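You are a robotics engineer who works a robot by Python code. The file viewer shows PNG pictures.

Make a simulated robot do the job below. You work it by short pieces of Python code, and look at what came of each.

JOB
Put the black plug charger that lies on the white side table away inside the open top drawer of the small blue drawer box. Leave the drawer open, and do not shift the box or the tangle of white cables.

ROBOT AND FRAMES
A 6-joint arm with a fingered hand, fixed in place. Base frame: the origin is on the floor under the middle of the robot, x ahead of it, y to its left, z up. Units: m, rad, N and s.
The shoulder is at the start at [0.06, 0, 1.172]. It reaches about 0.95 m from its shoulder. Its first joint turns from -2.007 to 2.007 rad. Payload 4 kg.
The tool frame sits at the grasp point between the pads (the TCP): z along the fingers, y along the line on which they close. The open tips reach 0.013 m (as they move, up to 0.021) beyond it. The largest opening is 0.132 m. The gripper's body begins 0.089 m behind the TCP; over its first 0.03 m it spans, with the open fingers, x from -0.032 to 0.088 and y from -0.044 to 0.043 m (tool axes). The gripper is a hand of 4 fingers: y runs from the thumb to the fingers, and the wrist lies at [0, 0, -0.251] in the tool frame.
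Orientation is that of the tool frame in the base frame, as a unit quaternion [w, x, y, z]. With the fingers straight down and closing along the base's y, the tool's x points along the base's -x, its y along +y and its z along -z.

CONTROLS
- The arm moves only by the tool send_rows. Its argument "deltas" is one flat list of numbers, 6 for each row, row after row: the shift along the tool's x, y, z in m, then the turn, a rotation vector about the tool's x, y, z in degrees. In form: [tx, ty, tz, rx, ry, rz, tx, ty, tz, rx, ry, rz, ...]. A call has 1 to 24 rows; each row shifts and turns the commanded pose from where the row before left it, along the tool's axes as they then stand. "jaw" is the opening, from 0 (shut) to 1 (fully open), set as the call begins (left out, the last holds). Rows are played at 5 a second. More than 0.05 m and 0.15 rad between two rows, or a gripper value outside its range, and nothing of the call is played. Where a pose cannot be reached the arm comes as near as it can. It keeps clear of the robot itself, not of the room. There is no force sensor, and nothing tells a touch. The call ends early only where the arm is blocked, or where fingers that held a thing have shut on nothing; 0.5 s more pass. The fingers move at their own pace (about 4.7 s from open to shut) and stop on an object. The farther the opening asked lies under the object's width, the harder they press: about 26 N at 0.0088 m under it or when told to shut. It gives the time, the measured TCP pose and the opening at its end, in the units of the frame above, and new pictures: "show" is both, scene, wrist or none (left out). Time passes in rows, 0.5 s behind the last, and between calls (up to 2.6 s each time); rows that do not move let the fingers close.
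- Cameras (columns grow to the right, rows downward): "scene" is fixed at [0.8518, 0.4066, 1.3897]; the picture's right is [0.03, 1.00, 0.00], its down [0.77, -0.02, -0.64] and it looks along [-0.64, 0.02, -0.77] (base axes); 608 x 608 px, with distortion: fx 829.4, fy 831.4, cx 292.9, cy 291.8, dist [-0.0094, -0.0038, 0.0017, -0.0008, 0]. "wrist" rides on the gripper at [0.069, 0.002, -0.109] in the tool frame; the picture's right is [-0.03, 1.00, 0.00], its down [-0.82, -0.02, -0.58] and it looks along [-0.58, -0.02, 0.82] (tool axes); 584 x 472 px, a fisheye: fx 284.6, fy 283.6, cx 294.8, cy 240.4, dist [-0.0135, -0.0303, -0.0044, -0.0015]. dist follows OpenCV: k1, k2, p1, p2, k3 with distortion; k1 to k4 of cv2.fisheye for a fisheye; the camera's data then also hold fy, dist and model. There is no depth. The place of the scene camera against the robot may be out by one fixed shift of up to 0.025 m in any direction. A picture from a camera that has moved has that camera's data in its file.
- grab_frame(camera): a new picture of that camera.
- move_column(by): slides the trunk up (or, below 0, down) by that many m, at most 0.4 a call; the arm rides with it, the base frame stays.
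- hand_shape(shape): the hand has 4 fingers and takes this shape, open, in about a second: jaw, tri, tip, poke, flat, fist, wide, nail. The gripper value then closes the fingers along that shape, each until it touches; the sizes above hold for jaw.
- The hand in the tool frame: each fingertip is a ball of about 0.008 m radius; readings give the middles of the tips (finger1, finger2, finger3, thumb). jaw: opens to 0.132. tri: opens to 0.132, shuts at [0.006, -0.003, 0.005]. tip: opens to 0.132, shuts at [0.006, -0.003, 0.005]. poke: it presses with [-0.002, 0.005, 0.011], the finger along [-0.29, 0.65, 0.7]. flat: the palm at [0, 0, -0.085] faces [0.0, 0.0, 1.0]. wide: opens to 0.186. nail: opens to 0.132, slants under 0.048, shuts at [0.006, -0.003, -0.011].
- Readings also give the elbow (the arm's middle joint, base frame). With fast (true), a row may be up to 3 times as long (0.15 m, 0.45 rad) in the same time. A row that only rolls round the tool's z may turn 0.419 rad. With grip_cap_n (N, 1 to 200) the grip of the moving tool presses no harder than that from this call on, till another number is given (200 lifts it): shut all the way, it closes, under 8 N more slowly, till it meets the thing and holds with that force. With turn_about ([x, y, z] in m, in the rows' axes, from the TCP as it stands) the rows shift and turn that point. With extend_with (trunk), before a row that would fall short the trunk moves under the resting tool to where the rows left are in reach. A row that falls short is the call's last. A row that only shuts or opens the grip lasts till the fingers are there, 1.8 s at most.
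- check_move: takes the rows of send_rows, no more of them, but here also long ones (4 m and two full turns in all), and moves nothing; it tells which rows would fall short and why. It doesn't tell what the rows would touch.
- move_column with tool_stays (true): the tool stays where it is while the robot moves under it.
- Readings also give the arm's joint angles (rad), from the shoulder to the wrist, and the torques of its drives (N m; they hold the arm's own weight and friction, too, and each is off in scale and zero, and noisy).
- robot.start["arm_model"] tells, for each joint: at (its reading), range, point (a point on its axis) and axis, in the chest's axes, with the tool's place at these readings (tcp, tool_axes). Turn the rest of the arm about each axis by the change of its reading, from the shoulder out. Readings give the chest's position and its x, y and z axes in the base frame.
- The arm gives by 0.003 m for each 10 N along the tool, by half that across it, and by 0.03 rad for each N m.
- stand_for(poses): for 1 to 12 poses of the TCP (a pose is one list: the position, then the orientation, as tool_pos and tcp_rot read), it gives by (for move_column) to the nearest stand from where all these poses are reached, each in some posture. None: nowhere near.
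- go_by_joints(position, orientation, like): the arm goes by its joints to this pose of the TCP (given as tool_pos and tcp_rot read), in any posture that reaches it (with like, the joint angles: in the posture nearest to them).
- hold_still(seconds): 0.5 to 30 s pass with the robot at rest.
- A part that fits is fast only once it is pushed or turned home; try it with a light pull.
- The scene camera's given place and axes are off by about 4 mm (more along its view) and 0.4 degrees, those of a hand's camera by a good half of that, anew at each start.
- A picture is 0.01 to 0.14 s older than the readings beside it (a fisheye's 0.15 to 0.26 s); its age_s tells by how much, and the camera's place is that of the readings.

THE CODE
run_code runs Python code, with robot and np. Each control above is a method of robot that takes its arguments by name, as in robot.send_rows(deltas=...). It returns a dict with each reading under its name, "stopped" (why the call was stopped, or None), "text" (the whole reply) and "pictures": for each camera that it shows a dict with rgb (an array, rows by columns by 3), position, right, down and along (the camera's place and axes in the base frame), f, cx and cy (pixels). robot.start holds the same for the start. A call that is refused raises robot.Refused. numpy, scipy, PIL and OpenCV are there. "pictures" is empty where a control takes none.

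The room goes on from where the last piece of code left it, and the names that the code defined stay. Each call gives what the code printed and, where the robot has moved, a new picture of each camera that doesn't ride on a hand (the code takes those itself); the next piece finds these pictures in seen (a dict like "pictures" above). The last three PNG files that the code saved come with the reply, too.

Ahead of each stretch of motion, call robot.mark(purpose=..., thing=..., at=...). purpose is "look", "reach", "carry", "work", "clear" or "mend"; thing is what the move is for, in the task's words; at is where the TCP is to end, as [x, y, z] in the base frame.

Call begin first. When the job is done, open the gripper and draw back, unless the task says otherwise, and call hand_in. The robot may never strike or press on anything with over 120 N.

Request:
begin()

```text
The code runs in /workdir/runs/start0.
time_s: 0.0
tool_pos: [0.3652, 0.3152, 1.0443]
tcp_rot: [0.0, -0.002, 1.0, 0.0]
width: 0.1319
shape: jaw
fingertips: [[0.0178, 0.0737, 0.0051], [-0.0179, 0.0733, 0.0054], [-0.0179, -0.0737, 0.0045], [0.0178, -0.0747, 0.0051]]
joint angles: [-0.799, 0.49, 0.0, 1.943, 0.0, 0.709, -0.773]
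joint torques: [0.81, -16.43, -0.74, -3.54, 0.09, -0.09, -0.02]
elbow: [0.2114, 0.154, 1.5009]
trunk travel left (down, up): [-0.879, 0.111]
chest position: [0.0001, 0.0002, 1.1731]
chest axes: [[1.0, 0.0004, 0.0], [-0.0004, 1.0, 0.0], [0.0, 0.0, 1.0]]
at 0 s; pictures: scene
```

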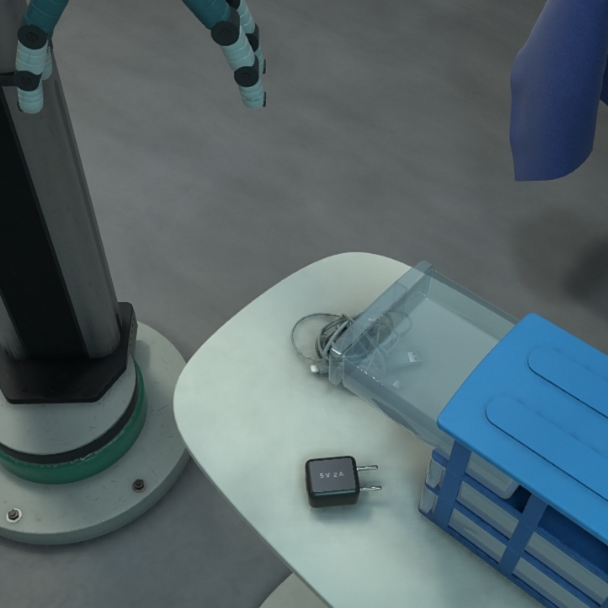

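```python
print({k:v for k,v in robot.start.items() if k not in('pictures',)})
from PIL import Image
s=robot.grab_frame(camera='scene'); w=robot.grab_frame(camera='wrist')
print(s.keys(), w['text'])
S0=s['pictures']['scene'];W0=w['pictures']['wrist']
print({k:v for k,v in S0.items() if k!='rgb'});print({k:v for k,v in W0.items() if k!='rgb'})
Image.fromarray(S0['rgb']).resize((1216,1216),Image.BICUBIC).save('s0.png')
Image.fromarray(W0['rgb']).resize((1168,944),Image.BICUBIC).save('w0.png')
```

```text
{'stopped': None, 'text': 'time_s: 0.0\ntool_pos: [0.3652, 0.3152, 1.0443]\ntcp_rot: [0.0, -0.002, 1.0, 0.0]\nwidth: 0.1319\nshape: jaw\nfingertips: [[0.0178, 0.0737, 0.0051], [-0.0179, 0.0733, 0.0054], [-0.0179, -0.0737, 0.0045], [0.0178, -0.0747, 0.0051]]\njoint angles: [-0.799, 0.49, 0.0, 1.943, 0.0, 0.709, -0.773]\njoint torques: [0.81, -16.43, -0.74, -3.54, 0.09, -0.09, -0.02]\nelbow: [0.2114, 0.154, 1.5009]\ntrunk travel left (down, up): [-0.879, 0.111]\nchest position: [0.0001, 0.0002, 1.1731]\nchest axes: [[1.0, 0.0004, 0.0], [-0.0004, 1.0, 0.0], [0.0, 0.0, 1.0]]', 'time_s': 0.0, 'tool_pos': [0.3652, 0.3152, 1.0443], 'tcp_rot': [0.0, -0.002, 1.0, 0.0], 'width': 0.1319, 'shape': 'jaw', 'fingertips': [[0.0178, 0.0737, 0.0051], [-0.0179, 0.0733, 0.0054], [-0.0179, -0.0737, 0.0045], [0.0178, -0.0747, 0.0051]], 'joint angles': [-0.799, 0.49, 0.0, 1.943, 0.0, 0.709, -0.773], 'joint torques': [0.81, -16.43, -0.74, -3.54, 0.09, -0.09, -0.02], 'elbow': [0.2114, 0.154, 1.5009], 'trunk travel left (down, up)': [-0.879, 0.111], 'chest position': [0.0001, 0.0002, 1.1731], 'chest axes': [[1.0, 0.0004, 0.0], [-0.0004, 1.0, 0.0], [0.0, 0.0, 1.0]], 'arm_model': {'at': [-0.79919, 0.48974, 0.0, 1.94325, -0.00035, 0.7093, -0.77388], 'range': [[-1.95477, 1.95477], [-0.31416, 2.70526],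 [0.0, 0.0], [0.03491, 2.56563], [-2.86234, 2.86234], [-2.00713, 2.00713], [-3.00197, 3.00197]], 'point': [[0.06, 0.0, -0.1], [0.06, 0.0, 0.0], [0.0984, 0.0394, 0.1032], [0.2108, 0.155, 0.3265], [0.2741, 0.2201, 0.2778], [0.3667, 0.3153, 0.1229], [0.3667, 0.3153, 0.0529]], 'axis': [[0.0, 0.0, -1.0], [-0.7168, 0.6973, 0.0], [0.0, 0.0, 0.0], [-0.7168, 0.6973, 0.0], [0.4538, 0.4665, -0.7592], [-0.717, 0.6971, -0.0003], [-0.0002, -0.0006, -1.0]], 'slides': [False, False, False, False, False, False, False], 'tcp': [0.3667, 0.3152, -0.1285], 'tool_axes': [[-1.0, -0.0025, 0.0002], [-0.0025, 1.0, -0.0006], [-0.0002, -0.0006, -1.0]]}}
dict_keys(['stopped', 'text', 'taken', 'pictures']) taken
{'position': array([0.8518, 0.4066, 1.3897]), 'right': array([0.0252, 0.9997, 0.    ]), 'down': array([ 0.7662, -0.0193, -0.6423]), 'along': array([-0.6421,  0.0162, -0.7664]), 'f': 829.4, 'cx': 292.9, 'cy': 291.8, 'fy': 831.4, 'dist': array([-0.0094, -0.0038,  0.0017, -0.0008,  0.    ]), 'model': 'radial', 'age_s': 0.07}
{'position': array([0.2977, 0.3174, 1.1533]), 'right': array([ 0.0235,  0.9997, -0.001 ]), 'down': array([ 0.8161, -0.0186,  0.5776]), 'along': array([ 0.5775, -0.0144, -0.8163]), 'f': 284.6, 'cx': 294.8, 'cy': 240.4, 'fy': 283.6, 'dist': array([-0.0135, -0.0303, -0.0044, -0.0015]), 'model': 'fisheye', 'age_s': 0.24}
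at 0 s; pictures: s0.png, w0.png
```

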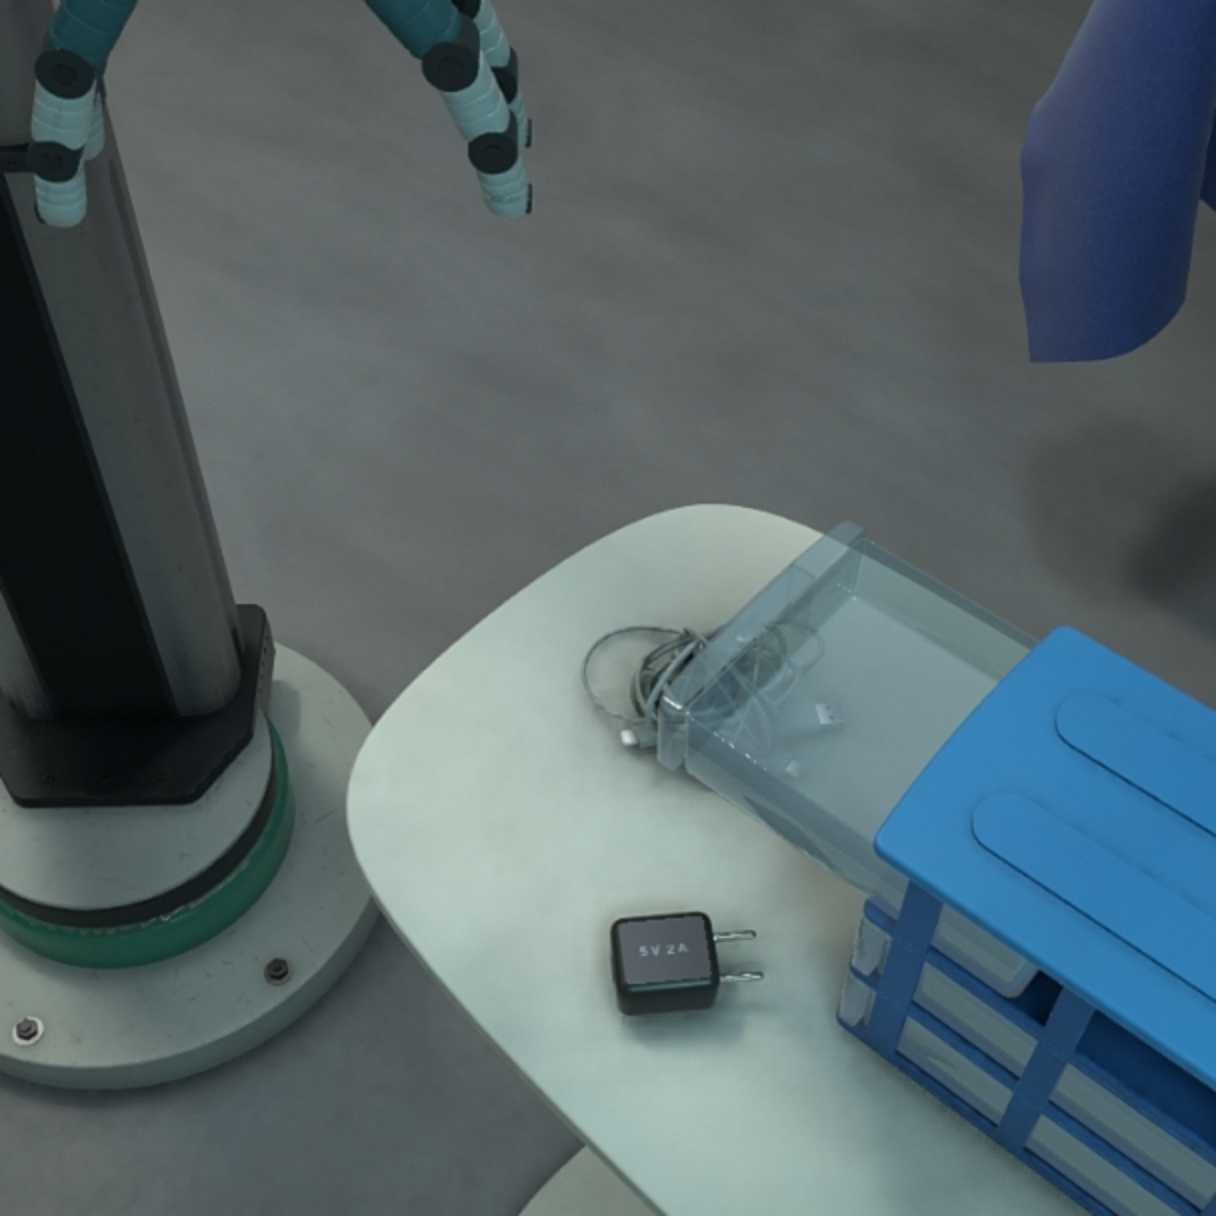

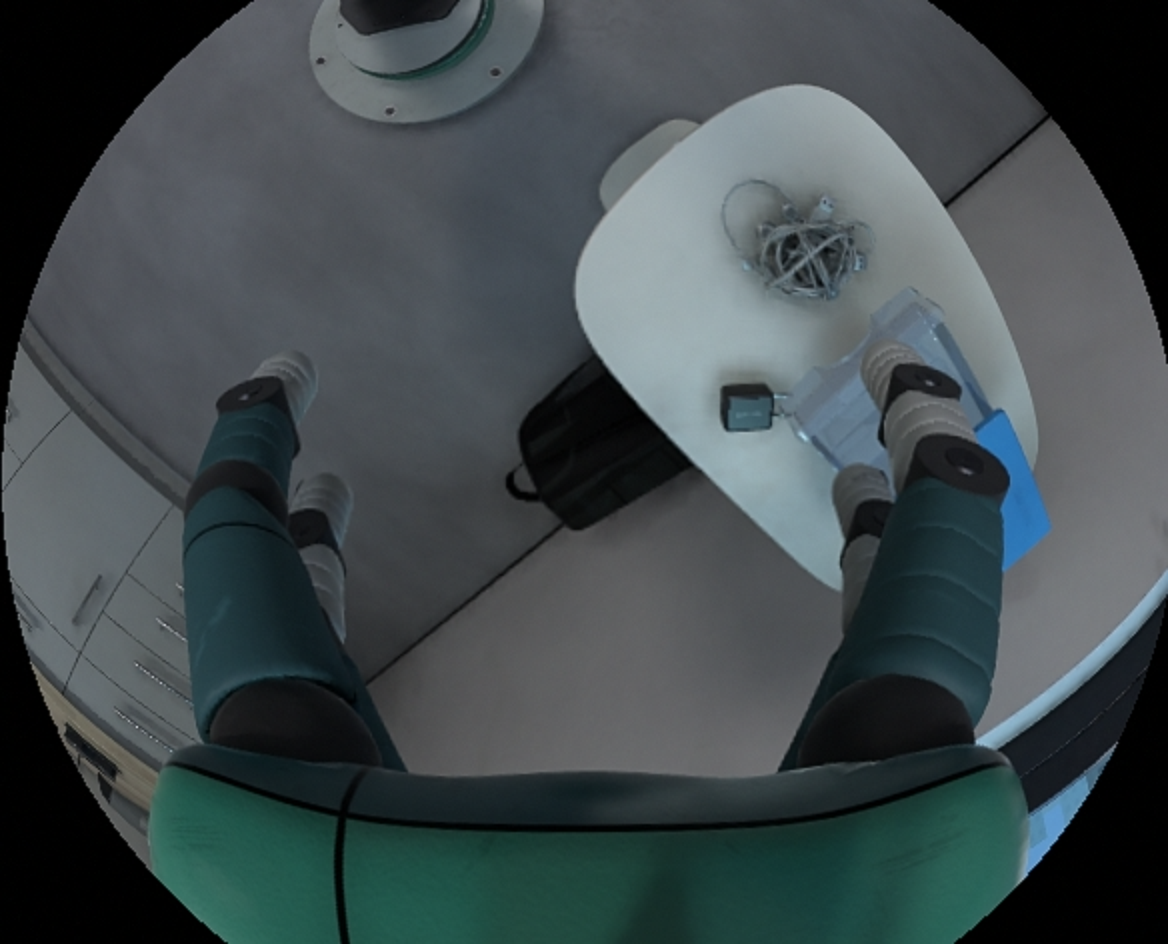

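```python
import cv2
from scipy.spatial.transform import Rotation as Rot
from scipy.optimize import least_squares
def KK(c): return np.array([[c['f'],0,c['cx']],[0,c['fy'],c['cy']],[0,0,1.]])
def RR(c): return np.array([c['right'],c['down'],c['along']])
def ray(c,uv):
    p=np.array(uv,float).reshape(1,1,2)
    n=(cv2.fisheye.undistortPoints(p,KK(c),np.array(c['dist'])) if c['model']=='fisheye' else cv2.undistortPoints(p,KK(c),np.array(c['dist']))).ravel()
    d=RR(c).T@np.array([n[0],n[1],1]);return d/np.linalg.norm(d)
def proj(c,P):
    P=np.array(P,float).reshape(-1,3);q=((P-c['position'])@RR(c).T).reshape(-1,1,3)
    f=cv2.fisheye.projectPoints if c['model']=='fisheye' else cv2.projectPoints
    return f(q,np.zeros(3),np.zeros(3),KK(c),np.array(c['dist']))[0].reshape(-1,2)
def tri(obs):
    A=np.zeros((3,3));b=np.zeros(3)
    for c,uv in obs:
        d=ray(c,uv);M=np.eye(3)-np.outer(d,d);A+=M;b+=M@c['position']
    P=np.linalg.solve(A,b)
    return P,[np.round(proj(c,P)[0]-uv,1) for c,uv in obs]
def onz(c,uv,z):
    d=ray(c,uv);return c['position']+d*(z-c['position'][2])/d[2]
def crop(c,x0,y0,x1,y1,k,name,pts=None,g=1.0):
    im=c['rgb'][y0:y1,x0:x1]
    im=(255*(im/255.)**g).astype(np.uint8)
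    im=cv2.resize(im,None,fx=k,fy=k,interpolation=cv2.INTER_CUBIC)
    for x in range((x0+9)//10*10,x1,10):
        X=int((x-x0+.5)*k);cv2.line(im,(X,0),(X,8),(255,255,0),1)
        if x%20==0 or k>=6: cv2.putText(im,str(x),(X-12,20),0,.4,(255,255,0),1)
    for y in range((y0+9)//10*10,y1,10):
        Y=int((y-y0+.5)*k);cv2.line(im,(0,Y),(8,Y),(255,255,0),1)
        if y%20==0 or k>=6: cv2.putText(im,str(y),(10,Y+4),0,.4,(255,255,0),1)
    if pts is not None:
        for u,v in pts: cv2.circle(im,(int((u-x0+.5)*k),int((v-y0+.5)*k)),3,(255,0,0),-1)
    Image.fromarray(im).save(name)
def Rq(q): return Rot.from_quat([q[1],q[2],q[3],q[0]]).as_matrix()
st=robot.start
tips=np.array(st['tool_pos'])+np.array(st['fingertips'])@Rq(st['tcp_rot']).T
print(tips,proj(S0,tips),proj(W0,tips))
crop(S0,290,435,400,525,10,'a.png',g=.7)
crop(W0,345,130,535,300,6,'b.png',g=.7)
crop(S0,0,0,300,140,4,'c.png',proj(S0,tips))
```

```text
[[0.34710534 0.38882821 1.0392    ]
 [0.38280666 0.38857101 1.0389    ]
 [0.38339466 0.24157219 1.0398    ]
 [0.34769894 0.2404294  1.0392    ]] [[250.23606401  65.99305864]
 [249.47105182  97.0481478 ]
 [ 34.32831422 100.06688838]
 [ 41.76248794  69.82808852]] [[446.01634062 184.60359316]
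 [430.11370627 244.18086141]
 [160.27870278 250.93101067]
 [140.63758775 192.34253749]]
at 0 s; pictures: a.png, b.png, c.png
```

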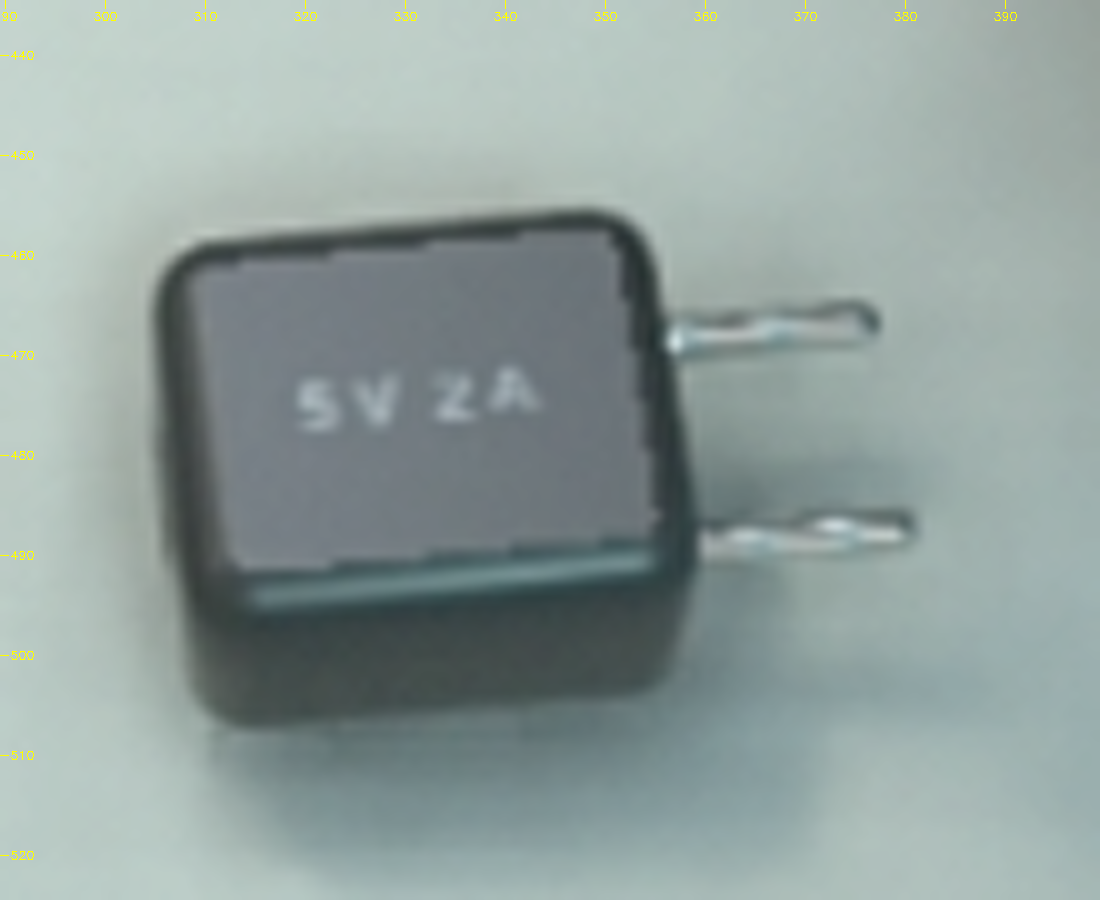

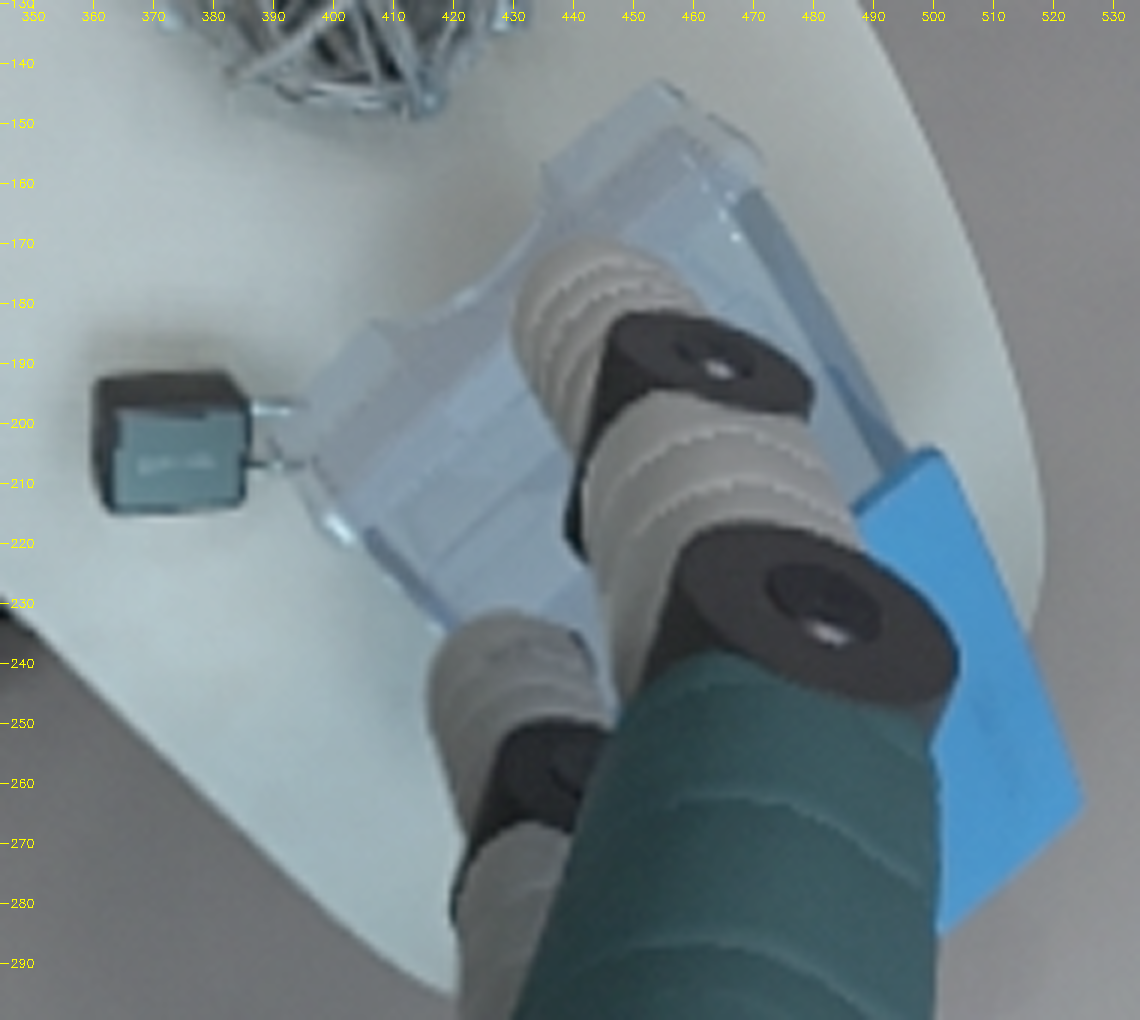

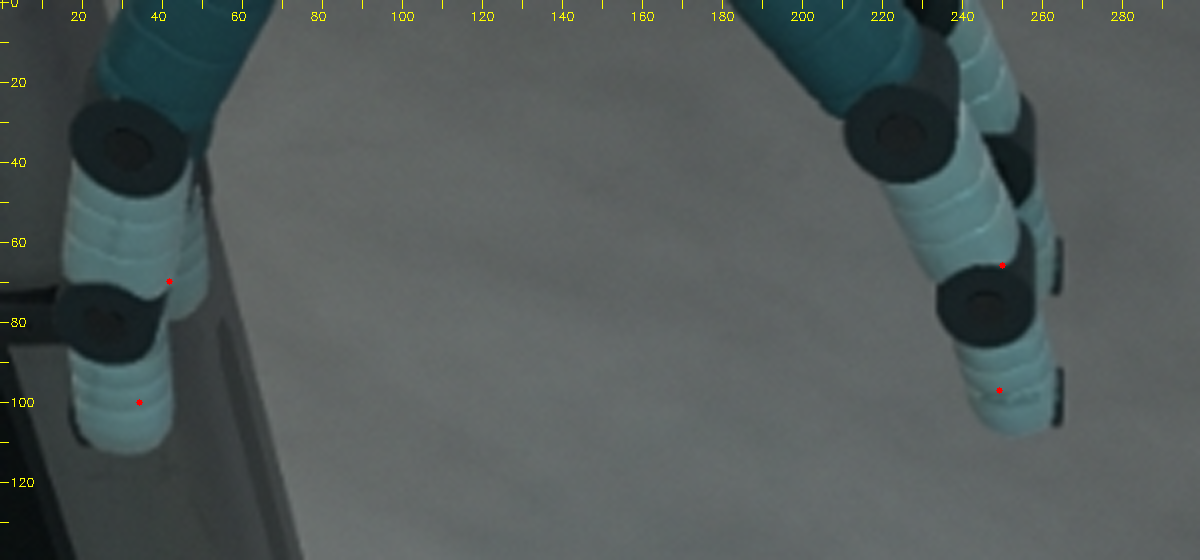

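```python
crop(S0,280,245,450,415,7,'a.png',g=1)
crop(W0,350,80,450,160,11,'b.png',g=.8)
crop(S0,400,280,608,608,4,'c.png')
```

```text
at 0 s; pictures: a.png, b.png, c.png
```

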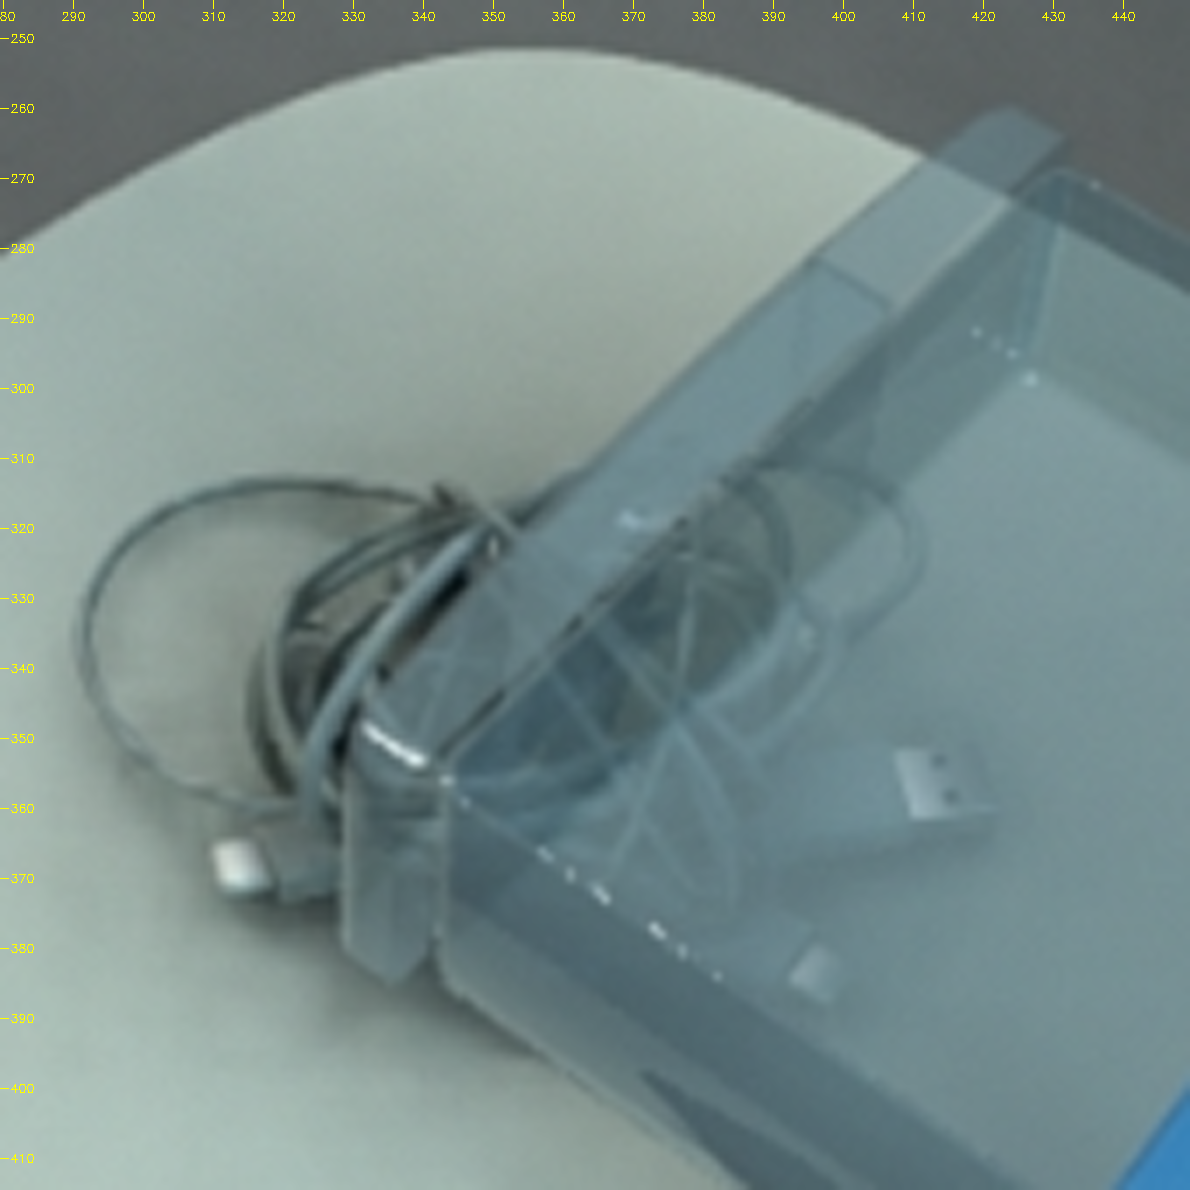

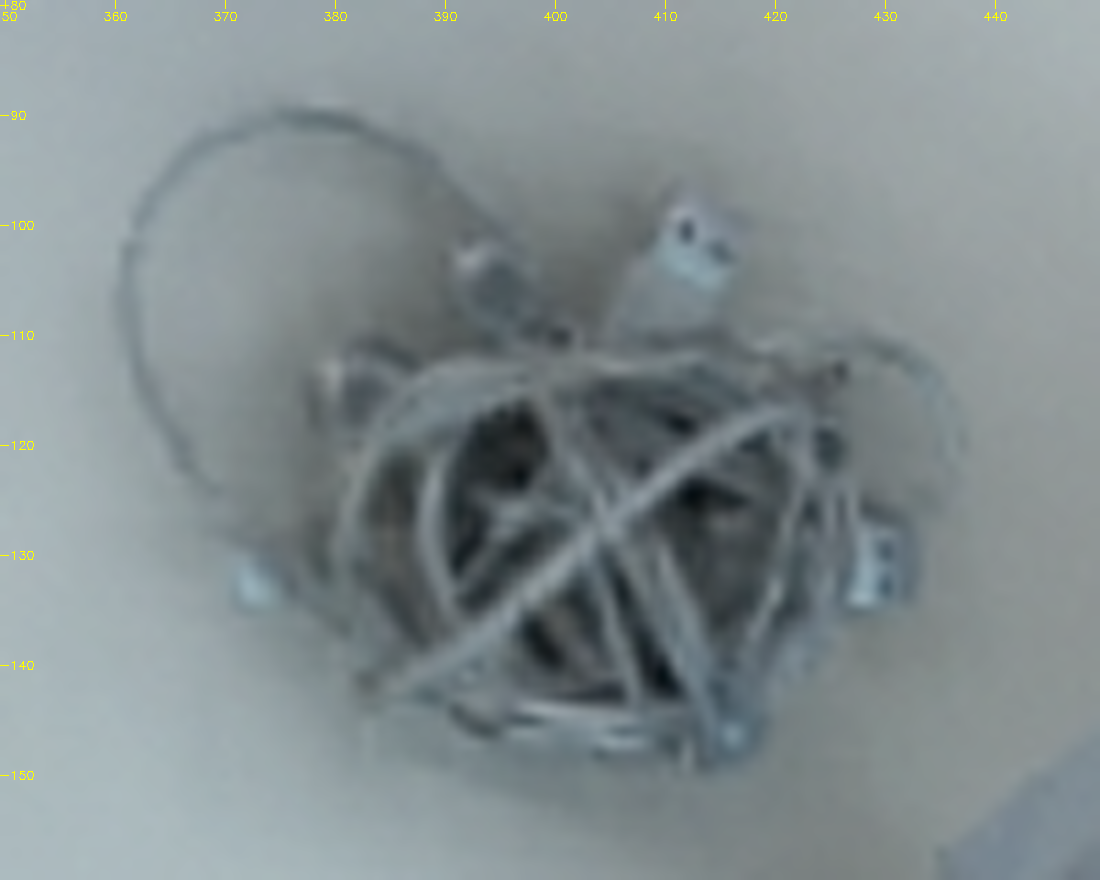

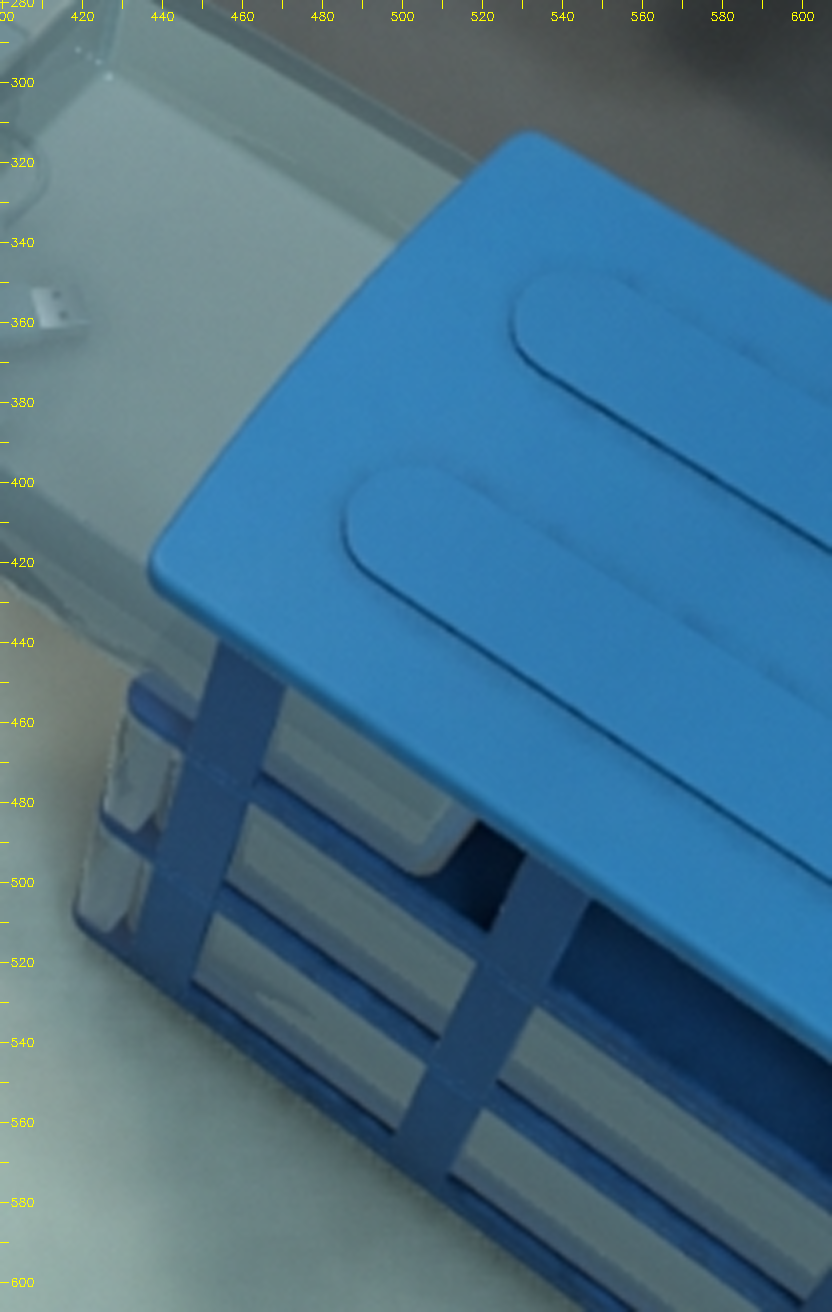

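```python
pairs={'label':((331.5,474.5),(373.8,206.3)),'pin1':((377,466.5),(393.5,197.5)),'light':((313.5,368),(372.5,132.5)),'usb':((414.5,356),(430,131)),'small':((396,383.5),(416,146)),'bluefar':((531,312.5),(500,204.5)),'dnear':((343.5,355.5),(403,219)),'dfar':((431,269),(470,161)),'bolt1':((139,485),(247.7,36)),'bolt2':((13.5,515),(195,55.5))}
def adj(c,sh,rv):
    c=dict(c);R=Rot.from_rotvec(rv).as_matrix()
    c['position']=c['position']+sh
    for k in('right','down','along'): c[k]=R@c[k]
    return c
tipobs={1:(253,96.5),2:(30.5,101),3:(40,68.5)}
def res(x):
    S=adj(S0,x[:3],x[3:6]);W=adj(W0,x[6:9],x[9:12]);r=[]
    for k,(a,b) in pairs.items():
        P,_=tri([(S,a),(W,b)]);wt=.5 if k in('dnear','dfar','bluefar') else 1
        r+=list(wt*(proj(S,P)[0]-a))+list(wt*(proj(W,P)[0]-b))
    for i,uv in tipobs.items(): r+=list((proj(S,tips[i])[0]-uv)/1.2)
    return np.r_[r,x[:3]/.013,x[3:6]/.005,x[6:9]/.002,x[9:12]/.003]
o=least_squares(res,np.zeros(12),x_scale=.01);print(o.x.round(4),o.cost)
S=adj(S0,o.x[:3],o.x[3:6]);W=adj(W0,o.x[6:9],o.x[9:12])
for k,(a,b) in pairs.items():
    P,e=tri([(S,a),(W,b)]);print(k,P.round(4),e,tri([(S0,a),(W0,b)])[0].round(4))
```

```text
[-0.0132 -0.0039 -0.0104 -0.0018 -0.0001 -0.0033 -0.0005  0.0017  0.0006
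  0.0011 -0.0001  0.0018] 5.596925752416684
label [0.5138 0.4431 0.7553] [array([ 0.2, -0.1]), array([-0.1,  0. ])] [0.518  0.4455 0.7473]
pin1 [0.5024 0.4812 0.7443] [array([-1.7,  0.7]), array([ 0.9, -0.1])] [0.5065 0.4845 0.7362]
light [0.3946 0.4338 0.7378] [array([ 0.3, -0.1]), array([-0.2,  0. ])] [0.3964 0.4358 0.7305]
usb [0.3838 0.5303 0.7382] [array([ 0.5, -0.3]), array([-0.3,  0. ])] [0.3854 0.5345 0.7307]
small [0.4124 0.5098 0.7353] [array([ 0.4, -0.2]), array([-0.3,  0. ])] [0.4146 0.5136 0.7276]
bluefar [0.4416 0.5984 0.8729] [array([-0.8,  0.7]), array([0.5, 0. ])] [0.4445 0.6046 0.868 ]
dnear [0.4719 0.4504 0.8648] [array([-0.4,  0.2]), array([ 0.3, -0. ])] [0.475  0.4529 0.8597]
dfar [0.3875 0.529  0.866 ] [array([ 0.1, -0.1]), array([-0.1,  0. ])] [0.3891 0.5332 0.8613]
bolt1 [0.1546 0.1494 0.0456] [array([-0.1, -0. ]), array([0., 0.])] [0.1517 0.1452 0.0226]
bolt2 [ 0.2055 -0.0596  0.0475] [array([0.2, 0. ]), array([-0.1,  0. ])] [ 0.2031 -0.0694  0.0218]
at 0 s; pictures: none, as the robot has not moved
```

```python
np.set_printoptions(precision=4,suppress=True)
top=[onz(S,p,.7553) for p in [(308.5,461),(351,457.3),(355.7,488.3),(312.5,492.3)]]
print(np.array(top)); 
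for i in range(4):
    d=top[(i+1)%4]-top[i];print(np.linalg.norm(d),np.degrees(np.arctan2(d[1],d[0])))
print('outer',[onz(S,p,.752) for p in [(305.5,470),(356.5,473),(330,457),(334,494)]])
for z in(.725,.73,.735): print(z,'bottom edge',onz(S,(334,505.7),z), 'box foot',onz(S,(418,511),z))
for p in[(377,466.5),(381,487),(356,468),(359,489)]: print('pin',onz(S,p,.743))
print('drawer rim')
for p in[(343.5,355.5),(431,269),(382,383.7),(519,320),(440,418),(331,347),(423,259.5)]: print(p,onz(S,p,.865))
print('blue top')
for p in[(437.5,420),(455,392),(477,364),(500,339),(528,313),(607,354),(607,538)]: print(p,onz(S,p,.873))
for z in(.81,.82,.825,.83,.84): print(z,onz(S,(426.7,298.5),z),onz(S,(343,384),z))
```

```text
[[0.5008 0.4244 0.7553]
 [0.4984 0.4602 0.7553]
 [0.5268 0.462  0.7553]
 [0.5293 0.4265 0.7553]]
0.03595433273229975 93.80539672064826
0.028435868704535825 3.5851098881942343
0.03561979696397307 -86.00149273655799
0.028556601444755882 -175.74233722313963
outer [array([0.5073, 0.4216, 0.752 ]), array([0.5114, 0.4641, 0.752 ]), array([0.4958, 0.4428, 0.752 ]), array([0.5297, 0.4442, 0.752 ])]
0.725 bottom edge [0.5271 0.4453 0.725 ] box foot [0.534  0.5158 0.725 ]
0.73 bottom edge [0.5295 0.445  0.73  ] box foot [0.5363 0.5149 0.73  ]
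0.735 bottom edge [0.5319 0.4446 0.735 ] box foot [0.5387 0.5141 0.735 ]
pin [0.5011 0.4828 0.743 ]
pin [0.5201 0.4844 0.743 ]
pin [0.502  0.4649 0.743 ]
pin [0.5214 0.4659 0.743 ]
drawer rim
(343.5, 355.5) [0.472  0.4508 0.865 ]
(431, 269) [0.3867 0.5292 0.865 ]
(382, 383.7) [0.4983 0.4775 0.865 ]
(519, 320) [0.4419 0.5912 0.865 ]
(440, 418) [0.5288 0.5163 0.865 ]
(331, 347) [0.4637 0.4417 0.865 ]
(423, 259.5) [0.3759 0.5239 0.865 ]
blue top
(437.5, 420) [0.5352 0.5125 0.873 ]
(455, 392) [0.5123 0.5285 0.873 ]
(477, 364) [0.4883 0.5486 0.873 ]
(500, 339) [0.4659 0.5701 0.873 ]
(528, 313) [0.4414 0.5967 0.873 ]
(607, 354) [0.4821 0.6478 0.873 ]
(607, 538) [0.6249 0.6088 0.873 ]
0.81 [0.3731 0.5341 0.81  ] [0.4612 0.4535 0.81  ]
0.82 [0.3812 0.5318 0.82  ] [0.4679 0.4527 0.82  ]
0.825 [0.3853 0.5306 0.825 ] [0.4712 0.4522 0.825 ]
0.83 [0.3894 0.5295 0.83  ] [0.4745 0.4518 0.83  ]
0.84 [0.3976 0.5272 0.84  ] [0.4811 0.4509 0.84  ]
at 0 s; pictures: none, as the robot has not moved
```

```python
from scipy.spatial.transform import Slerp
from scipy.interpolate import PchipInterpolator
def Rtool(pin_deg,theta,phi=0):
    # tool -x points the way of the pins; theta leans the wrist away from the pins
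    a=np.radians(pin_deg);x=-np.array([np.cos(a),np.sin(a),0]);z=np.array([0,0,-1.]);y=np.cross(z,x)
    return np.c_[x,y,z]@Rot.from_euler('x',phi,degrees=True).as_matrix()@Rot.from_euler('y',-theta,degrees=True).as_matrix()
def quat(R):
    q=Rot.from_matrix(R).as_quat();return [q[3],q[0],q[1],q[2]]
def rows_from(poses):
    out=[]
    for (p0,R0),(p1,R1) in zip(poses[:-1],poses[1:]):
        out+=list(R0.T@(p1-p0))+list(Rot.from_matrix(R0.T@R1).as_rotvec(degrees=True))
    return [float(v) for v in out]
def ease(n):
    t=np.linspace(0,1,n+1);return .75*(3*t**2-2*t**3)+.25*t
def line(p0,R0,p1,R1,n):
    sl=Slerp([0,1],Rot.from_matrix([R0,R1]));p0=np.array(p0);p1=np.array(p1)
    return [(p0+(p1-p0)*s,sl(min(s,1)).as_matrix()) for s in ease(n)]
Rg=Rtool(94,22);print(Rg)
cmd=(np.array(st['tool_pos']),Rq(st['tcp_rot']))
P1=np.array([0.518,0.35,0.97])
path1=line(*cmd,P1,Rg,17);r1=rows_from(path1)
print(np.linalg.norm(np.reshape(r1,(-1,6))[:,3:],axis=1).max())
print(robot.check_move(deltas=r1)['text'])
print(robot.check_move(deltas=rows_from([cmd,(P1,Rg),(np.array([.514,.441,.748]),Rg),(np.array([.52,.39,.8]),Rg),(np.array([.51,.39,.91]),Rg),(np.array([.455,.52,.91]),Rtool(48,22)),(np.array([.46,.525,.845]),Rtool(48,22))]))['text'])
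```

```text
[[ 0.0647 -0.9976 -0.0261]
 [-0.9249 -0.0698  0.3737]
 [-0.3746  0.     -0.9272]]
7.735275061333507
would fall short: row 15, 16 (row 15: joint 6 at its end (1 is at the shoulder); short by 0.004 m and 0.052 rad; another posture of the arm reaches the last pose; with extend_with the robot looks for a place from which the rows are in reach)
fingertips at the last pose, as now bent (base frame): [[0.447, 0.33, 0.958], [0.444, 0.363, 0.972], [0.592, 0.373, 0.972], [0.594, 0.34, 0.958]]
would fall short: row 1, 2, 3, 4 (row 1: joint 6 at its end (1 is at the shoulder); short by 0.014 m and 0.14 rad; another posture of the arm reaches the last pose; with extend_with the robot looks for a place from which the rows are in reach)
fingertips at the last pose, as now bent (base frame): [[0.397, 0.563, 0.833], [0.419, 0.588, 0.847], [0.529, 0.489, 0.847], [0.507, 0.464, 0.833]]
at 0 s; pictures: scene
```

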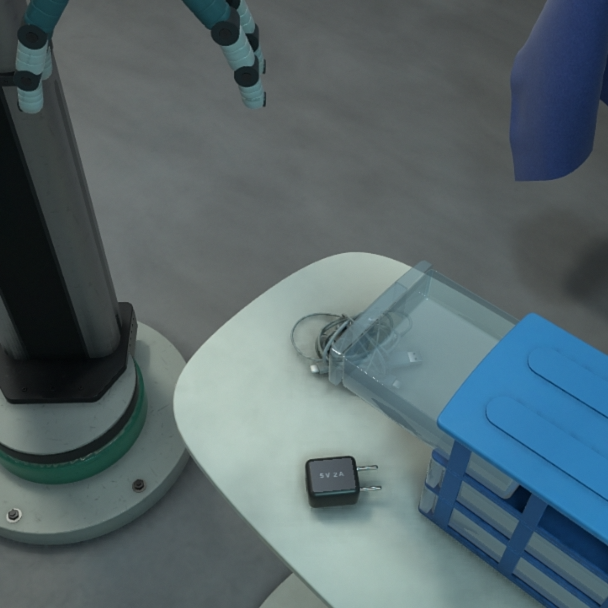

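```python
am=st['arm_model'];q0=np.array(am['at']);rng=np.array(am['range'])
def fk(q,h=1.1731):
    R=np.eye(3);t=np.zeros(3)
    for i in range(7):
        a=np.array(am['axis'][i]);p=np.array(am['point'][i])
        if not a.any(): continue
        Ri=Rot.from_rotvec(a/np.linalg.norm(a)*(q[i]-q0[i])).as_matrix()
        t=t+R@(p-Ri@p);R=R@Ri
    return R@np.array(am['tcp'])+t+[0,0,h],R@np.array(am['tool_axes']).T
idx=[0,1,3,4,5,6]
def ik(p,R,q,h=1.1731):
    def f(x):
        qq=np.zeros(7);qq[idx]=x;pp,RR_=fk(qq,h);return np.r_[pp-p,.3*Rot.from_matrix(R.T@RR_).as_rotvec()]
    o=least_squares(f,np.array(q)[idx]);qq=np.zeros(7);qq[idx]=o.x;return qq,np.linalg.norm(o.fun)
def follow(ws,q,h=1.1731):
    q,e=ik(*ws[0],q,h)
    for a,b in zip(ws[:-1],ws[1:]):
        for p,R in line(*a,*b,8)[1:]: q,e=ik(p,R,q,h)
        print(b[0],q.round(2),round(e,4))
ws=[cmd,(P1,Rg),(np.array([.514,.441,.748]),Rg),(np.array([.51,.39,.91]),Rg),(np.array([.455,.52,.91]),Rtool(48,22)),(np.array([.46,.525,.845]),Rtool(48,22))]
for h in(1.1731,1.05,.95,.85): print(h);follow(ws,q0,h)
```

```text
1.1731
[0.518 0.35  0.97 ] [-0.5   0.82  0.    1.63  0.63  0.62 -3.21] 0.0
[0.514 0.441 0.748] [-0.65  1.36  0.    1.24  0.8   0.45 -3.27] 0.0
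[0.51 0.39 0.91] [-0.58  0.96  0.    1.57  0.7   0.53 -3.23] 0.0
[0.455 0.52  0.91 ] [-0.94  0.99  0.    1.5  -0.13  0.28 -1.35] 0.0
[0.46  0.525 0.845] [-0.93  1.13  0.    1.42 -0.17  0.21 -1.31] 0.0
1.05
[0.518 0.35  0.97 ] [-0.5   0.64  0.    1.53  0.47  0.86 -3.  ] 0.0
[0.514 0.441 0.748] [-0.65  1.09  0.    1.39  0.66  0.54 -3.12] 0.0
[0.51 0.39 0.91] [-0.58  0.75  0.    1.53  0.51  0.73 -3.  ] 0.0
[0.455 0.52  0.91 ] [-0.94  0.78  0.    1.46 -0.07  0.52 -1.42] 0.0
[0.46  0.525 0.845] [-0.93  0.9   0.    1.46 -0.09  0.4  -1.4 ] 0.0
0.95
[0.518 0.35  0.97 ] [-0.5   0.55  0.    1.35  0.39  1.11 -2.86] 0.0
[0.514 0.441 0.748] [-0.65  0.91  0.    1.41  0.53  0.67 -2.96] 0.0
[0.51 0.39 0.91] [-0.58  0.63  0.    1.41  0.41  0.96 -2.85] 0.0
[0.455 0.52  0.91 ] [-0.94  0.67  0.    1.33 -0.05  0.76 -1.44] 0.0
[0.46  0.525 0.845] [-0.93  0.75  0.    1.39 -0.06  0.62 -1.43] 0.0
0.85
[0.518 0.35  0.97 ] [-0.5   0.53  0.    1.04  0.35  1.41 -2.74] 0.0
[0.514 0.441 0.748] [-0.65  0.78  0.    1.33  0.43  0.86 -2.82] 0.0
[0.51 0.39 0.91] [-0.58  0.57  0.    1.17  0.36  1.23 -2.73] 0.0
[0.455 0.52  0.91 ] [-0.94  0.62  0.    1.08 -0.04  1.06 -1.46] 0.0
[0.46  0.525 0.845] [-0.93  0.66  0.    1.22 -0.05  0.88 -1.45] 0.0
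at 0 s; pictures: none, as the robot has not moved
```

```python
qg=np.array([-.65,.9,0,1.4,.5,.7,-2.9])
for h in(.92,.90,.88):
    print(h,[(yaw,th,ph,round(ik(np.array([.514,.441,.748]),Rtool(yaw,th,ph),qg,h)[0][6],2)) for yaw,th,ph in[(94,22,0),(94,27,0),(94,20,5),(94,20,-5),(102,22,0),(94,12,8),(94,12,-8)]])
print(Rtool(94,0,5)[:,2])
P1=np.array([0.522,0.365,1.075]);R1=Rtool(90,20)
path1=line(*cmd,P1,R1,16);r1=rows_from(path1)
print(np.linalg.norm(np.reshape(r1,(-1,6))[:,3:],axis=1).max())
follow([cmd,(P1,R1)],q0)
print(robot.check_move(deltas=r1)['text'])
```

```text
0.92 [(94, 22, 0, np.float64(-2.91)), (94, 27, 0, np.float64(-3.09)), (94, 20, 5, np.float64(-2.86)), (94, 20, -5, np.float64(-2.83)), (102, 22, 0, np.float64(-3.04)), (94, 12, 8, np.float64(-2.58)), (94, 12, -8, np.float64(-2.66))]
0.9 [(94, 22, 0, np.float64(-2.88)), (94, 27, 0, np.float64(-3.05)), (94, 20, 5, np.float64(-2.83)), (94, 20, -5, np.float64(-2.81)), (102, 22, 0, np.float64(-3.01)), (94, 12, 8, np.float64(-2.57)), (94, 12, -8, np.float64(-2.65))]
0.88 [(94, 22, 0, np.float64(-2.86)), (94, 27, 0, np.float64(-3.01)), (94, 20, 5, np.float64(-2.81)), (94, 20, -5, np.float64(-2.79)), (102, 22, 0, np.float64(-2.99)), (94, 12, 8, np.float64(-2.56)), (94, 12, -8, np.float64(-2.63))]
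[ 0.0869  0.0061 -0.9962]
7.830250514013511
[0.522 0.365 1.075] [-0.54  0.68  0.    1.51  0.41  0.81 -2.86] 0.0
every row is in reach
fingertips at the last pose, as now bent (base frame): [[0.449, 0.35, 1.064], [0.449, 0.383, 1.076], [0.597, 0.383, 1.076], [0.597, 0.349, 1.064]]
at 0 s; pictures: scene
```

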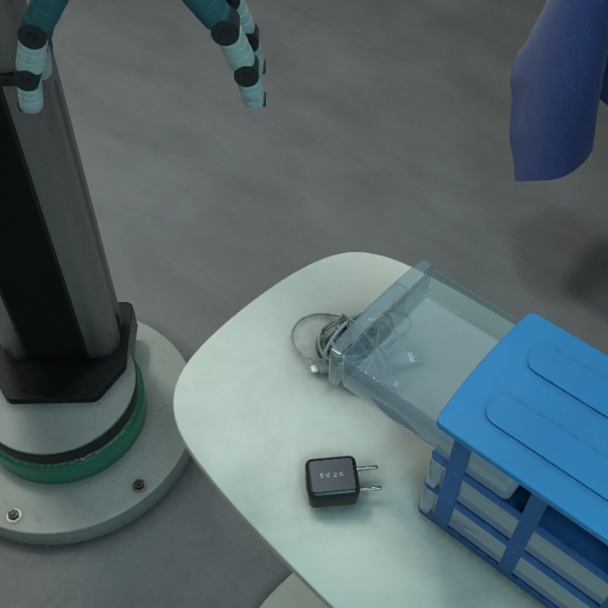

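```python
P1=np.array([0.522,0.37,1.07]);R1=Rtool(94,20)
path1=line(*cmd,P1,R1,16);r1=rows_from(path1)
ck=robot.check_move(deltas=r1)['text'];print(ck)
assert 'every row is in reach' in ck
robot.mark(purpose='reach',thing='black plug charger',at=[0.514,0.442,0.749])
a=robot.send_rows(deltas=r1,jaw=0.37,show='both');print(a['text'])
cmd=(P1,R1);A1=a;S1=a['pictures']['scene'];W1=robot.grab_frame(camera='wrist')['pictures']['wrist']
Image.fromarray(W1['rgb']).resize((1168,944),Image.BICUBIC).save('w1.png')
```

```text
every row is in reach
fingertips at the last pose, as now bent (base frame): [[0.451, 0.349, 1.059], [0.448, 0.383, 1.071], [0.596, 0.393, 1.071], [0.598, 0.359, 1.059]]
time_s: 3.6
tool_pos: [0.5256, 0.3689, 1.0708]
tcp_rot: [-0.118, 0.721, -0.67, -0.129]
width: 0.0495
shape: jaw
fingertips: [[0.0174, 0.0316, 0.0048], [-0.0187, 0.0324, 0.0048], [-0.0179, -0.032, 0.0045], [0.0181, -0.0326, 0.005]]
joint angles: [-0.543, 0.703, 0.0, 1.47, 0.421, 0.85, -2.934]
joint torques: [1.02, -20.91, -0.77, -4.29, 0.47, -0.31, -0.07]
elbow: [0.3003, 0.1426, 1.4448]
joints allow a turn about the tool's z of: [5.934, 0.0]
trunk travel left (down, up): [-0.879, 0.111]
chest position: [0.0002, 0.0002, 1.1731]
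chest axes: [[1.0, 0.0, -0.0001], [0.0, 1.0, 0.0], [0.0001, 0.0, 1.0]]
at 4 s; pictures: scene, w1.png
```

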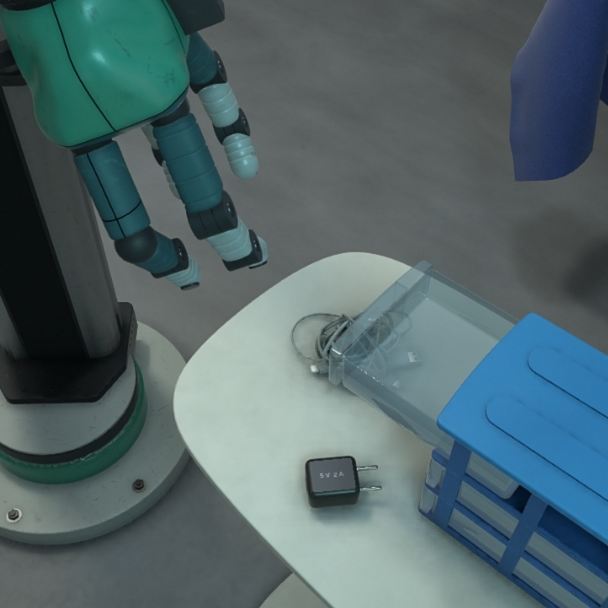

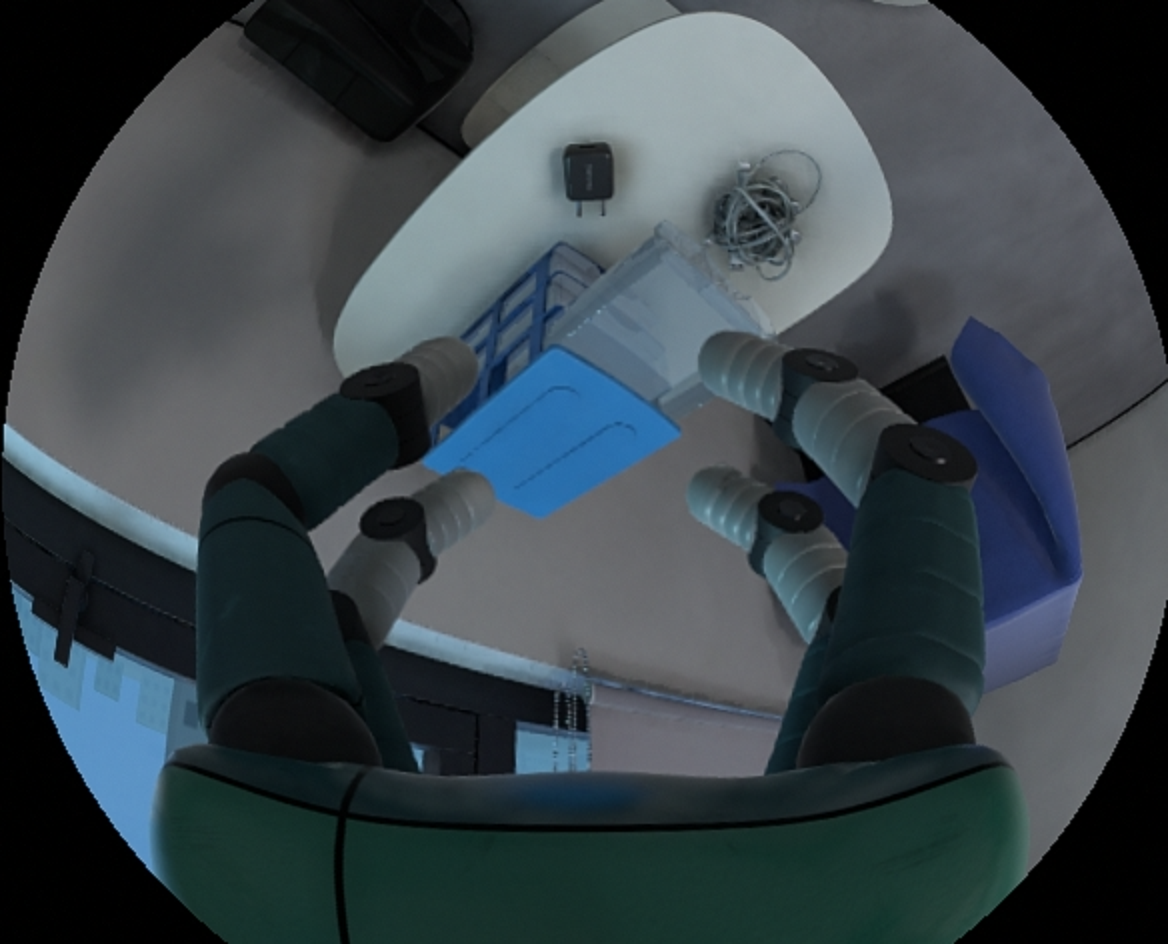

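```python
print({k:v for k,v in W1.items() if k!='rgb'})
S1=seen['scene']
crop(W1,260,60,420,150,7,'a.png',g=.7)
crop(W1,255,100,400,240,8,'b.png',g=.9)
crop(S1,0,0,300,300,4,'c.png',g=.7)
```

```text
{'position': array([0.5288, 0.2668, 1.1485]), 'right': array([-0.9986, -0.0506,  0.0111]), 'down': array([-0.0197,  0.5688,  0.8223]), 'along': array([-0.048,  0.821, -0.569]), 'f': 284.6, 'cx': 294.8, 'cy': 240.4, 'fy': 283.6, 'dist': array([-0.0135, -0.0303, -0.0044, -0.0015]), 'model': 'fisheye', 'age_s': 0.234}
at 4 s; pictures: a.png, b.png, c.png
```

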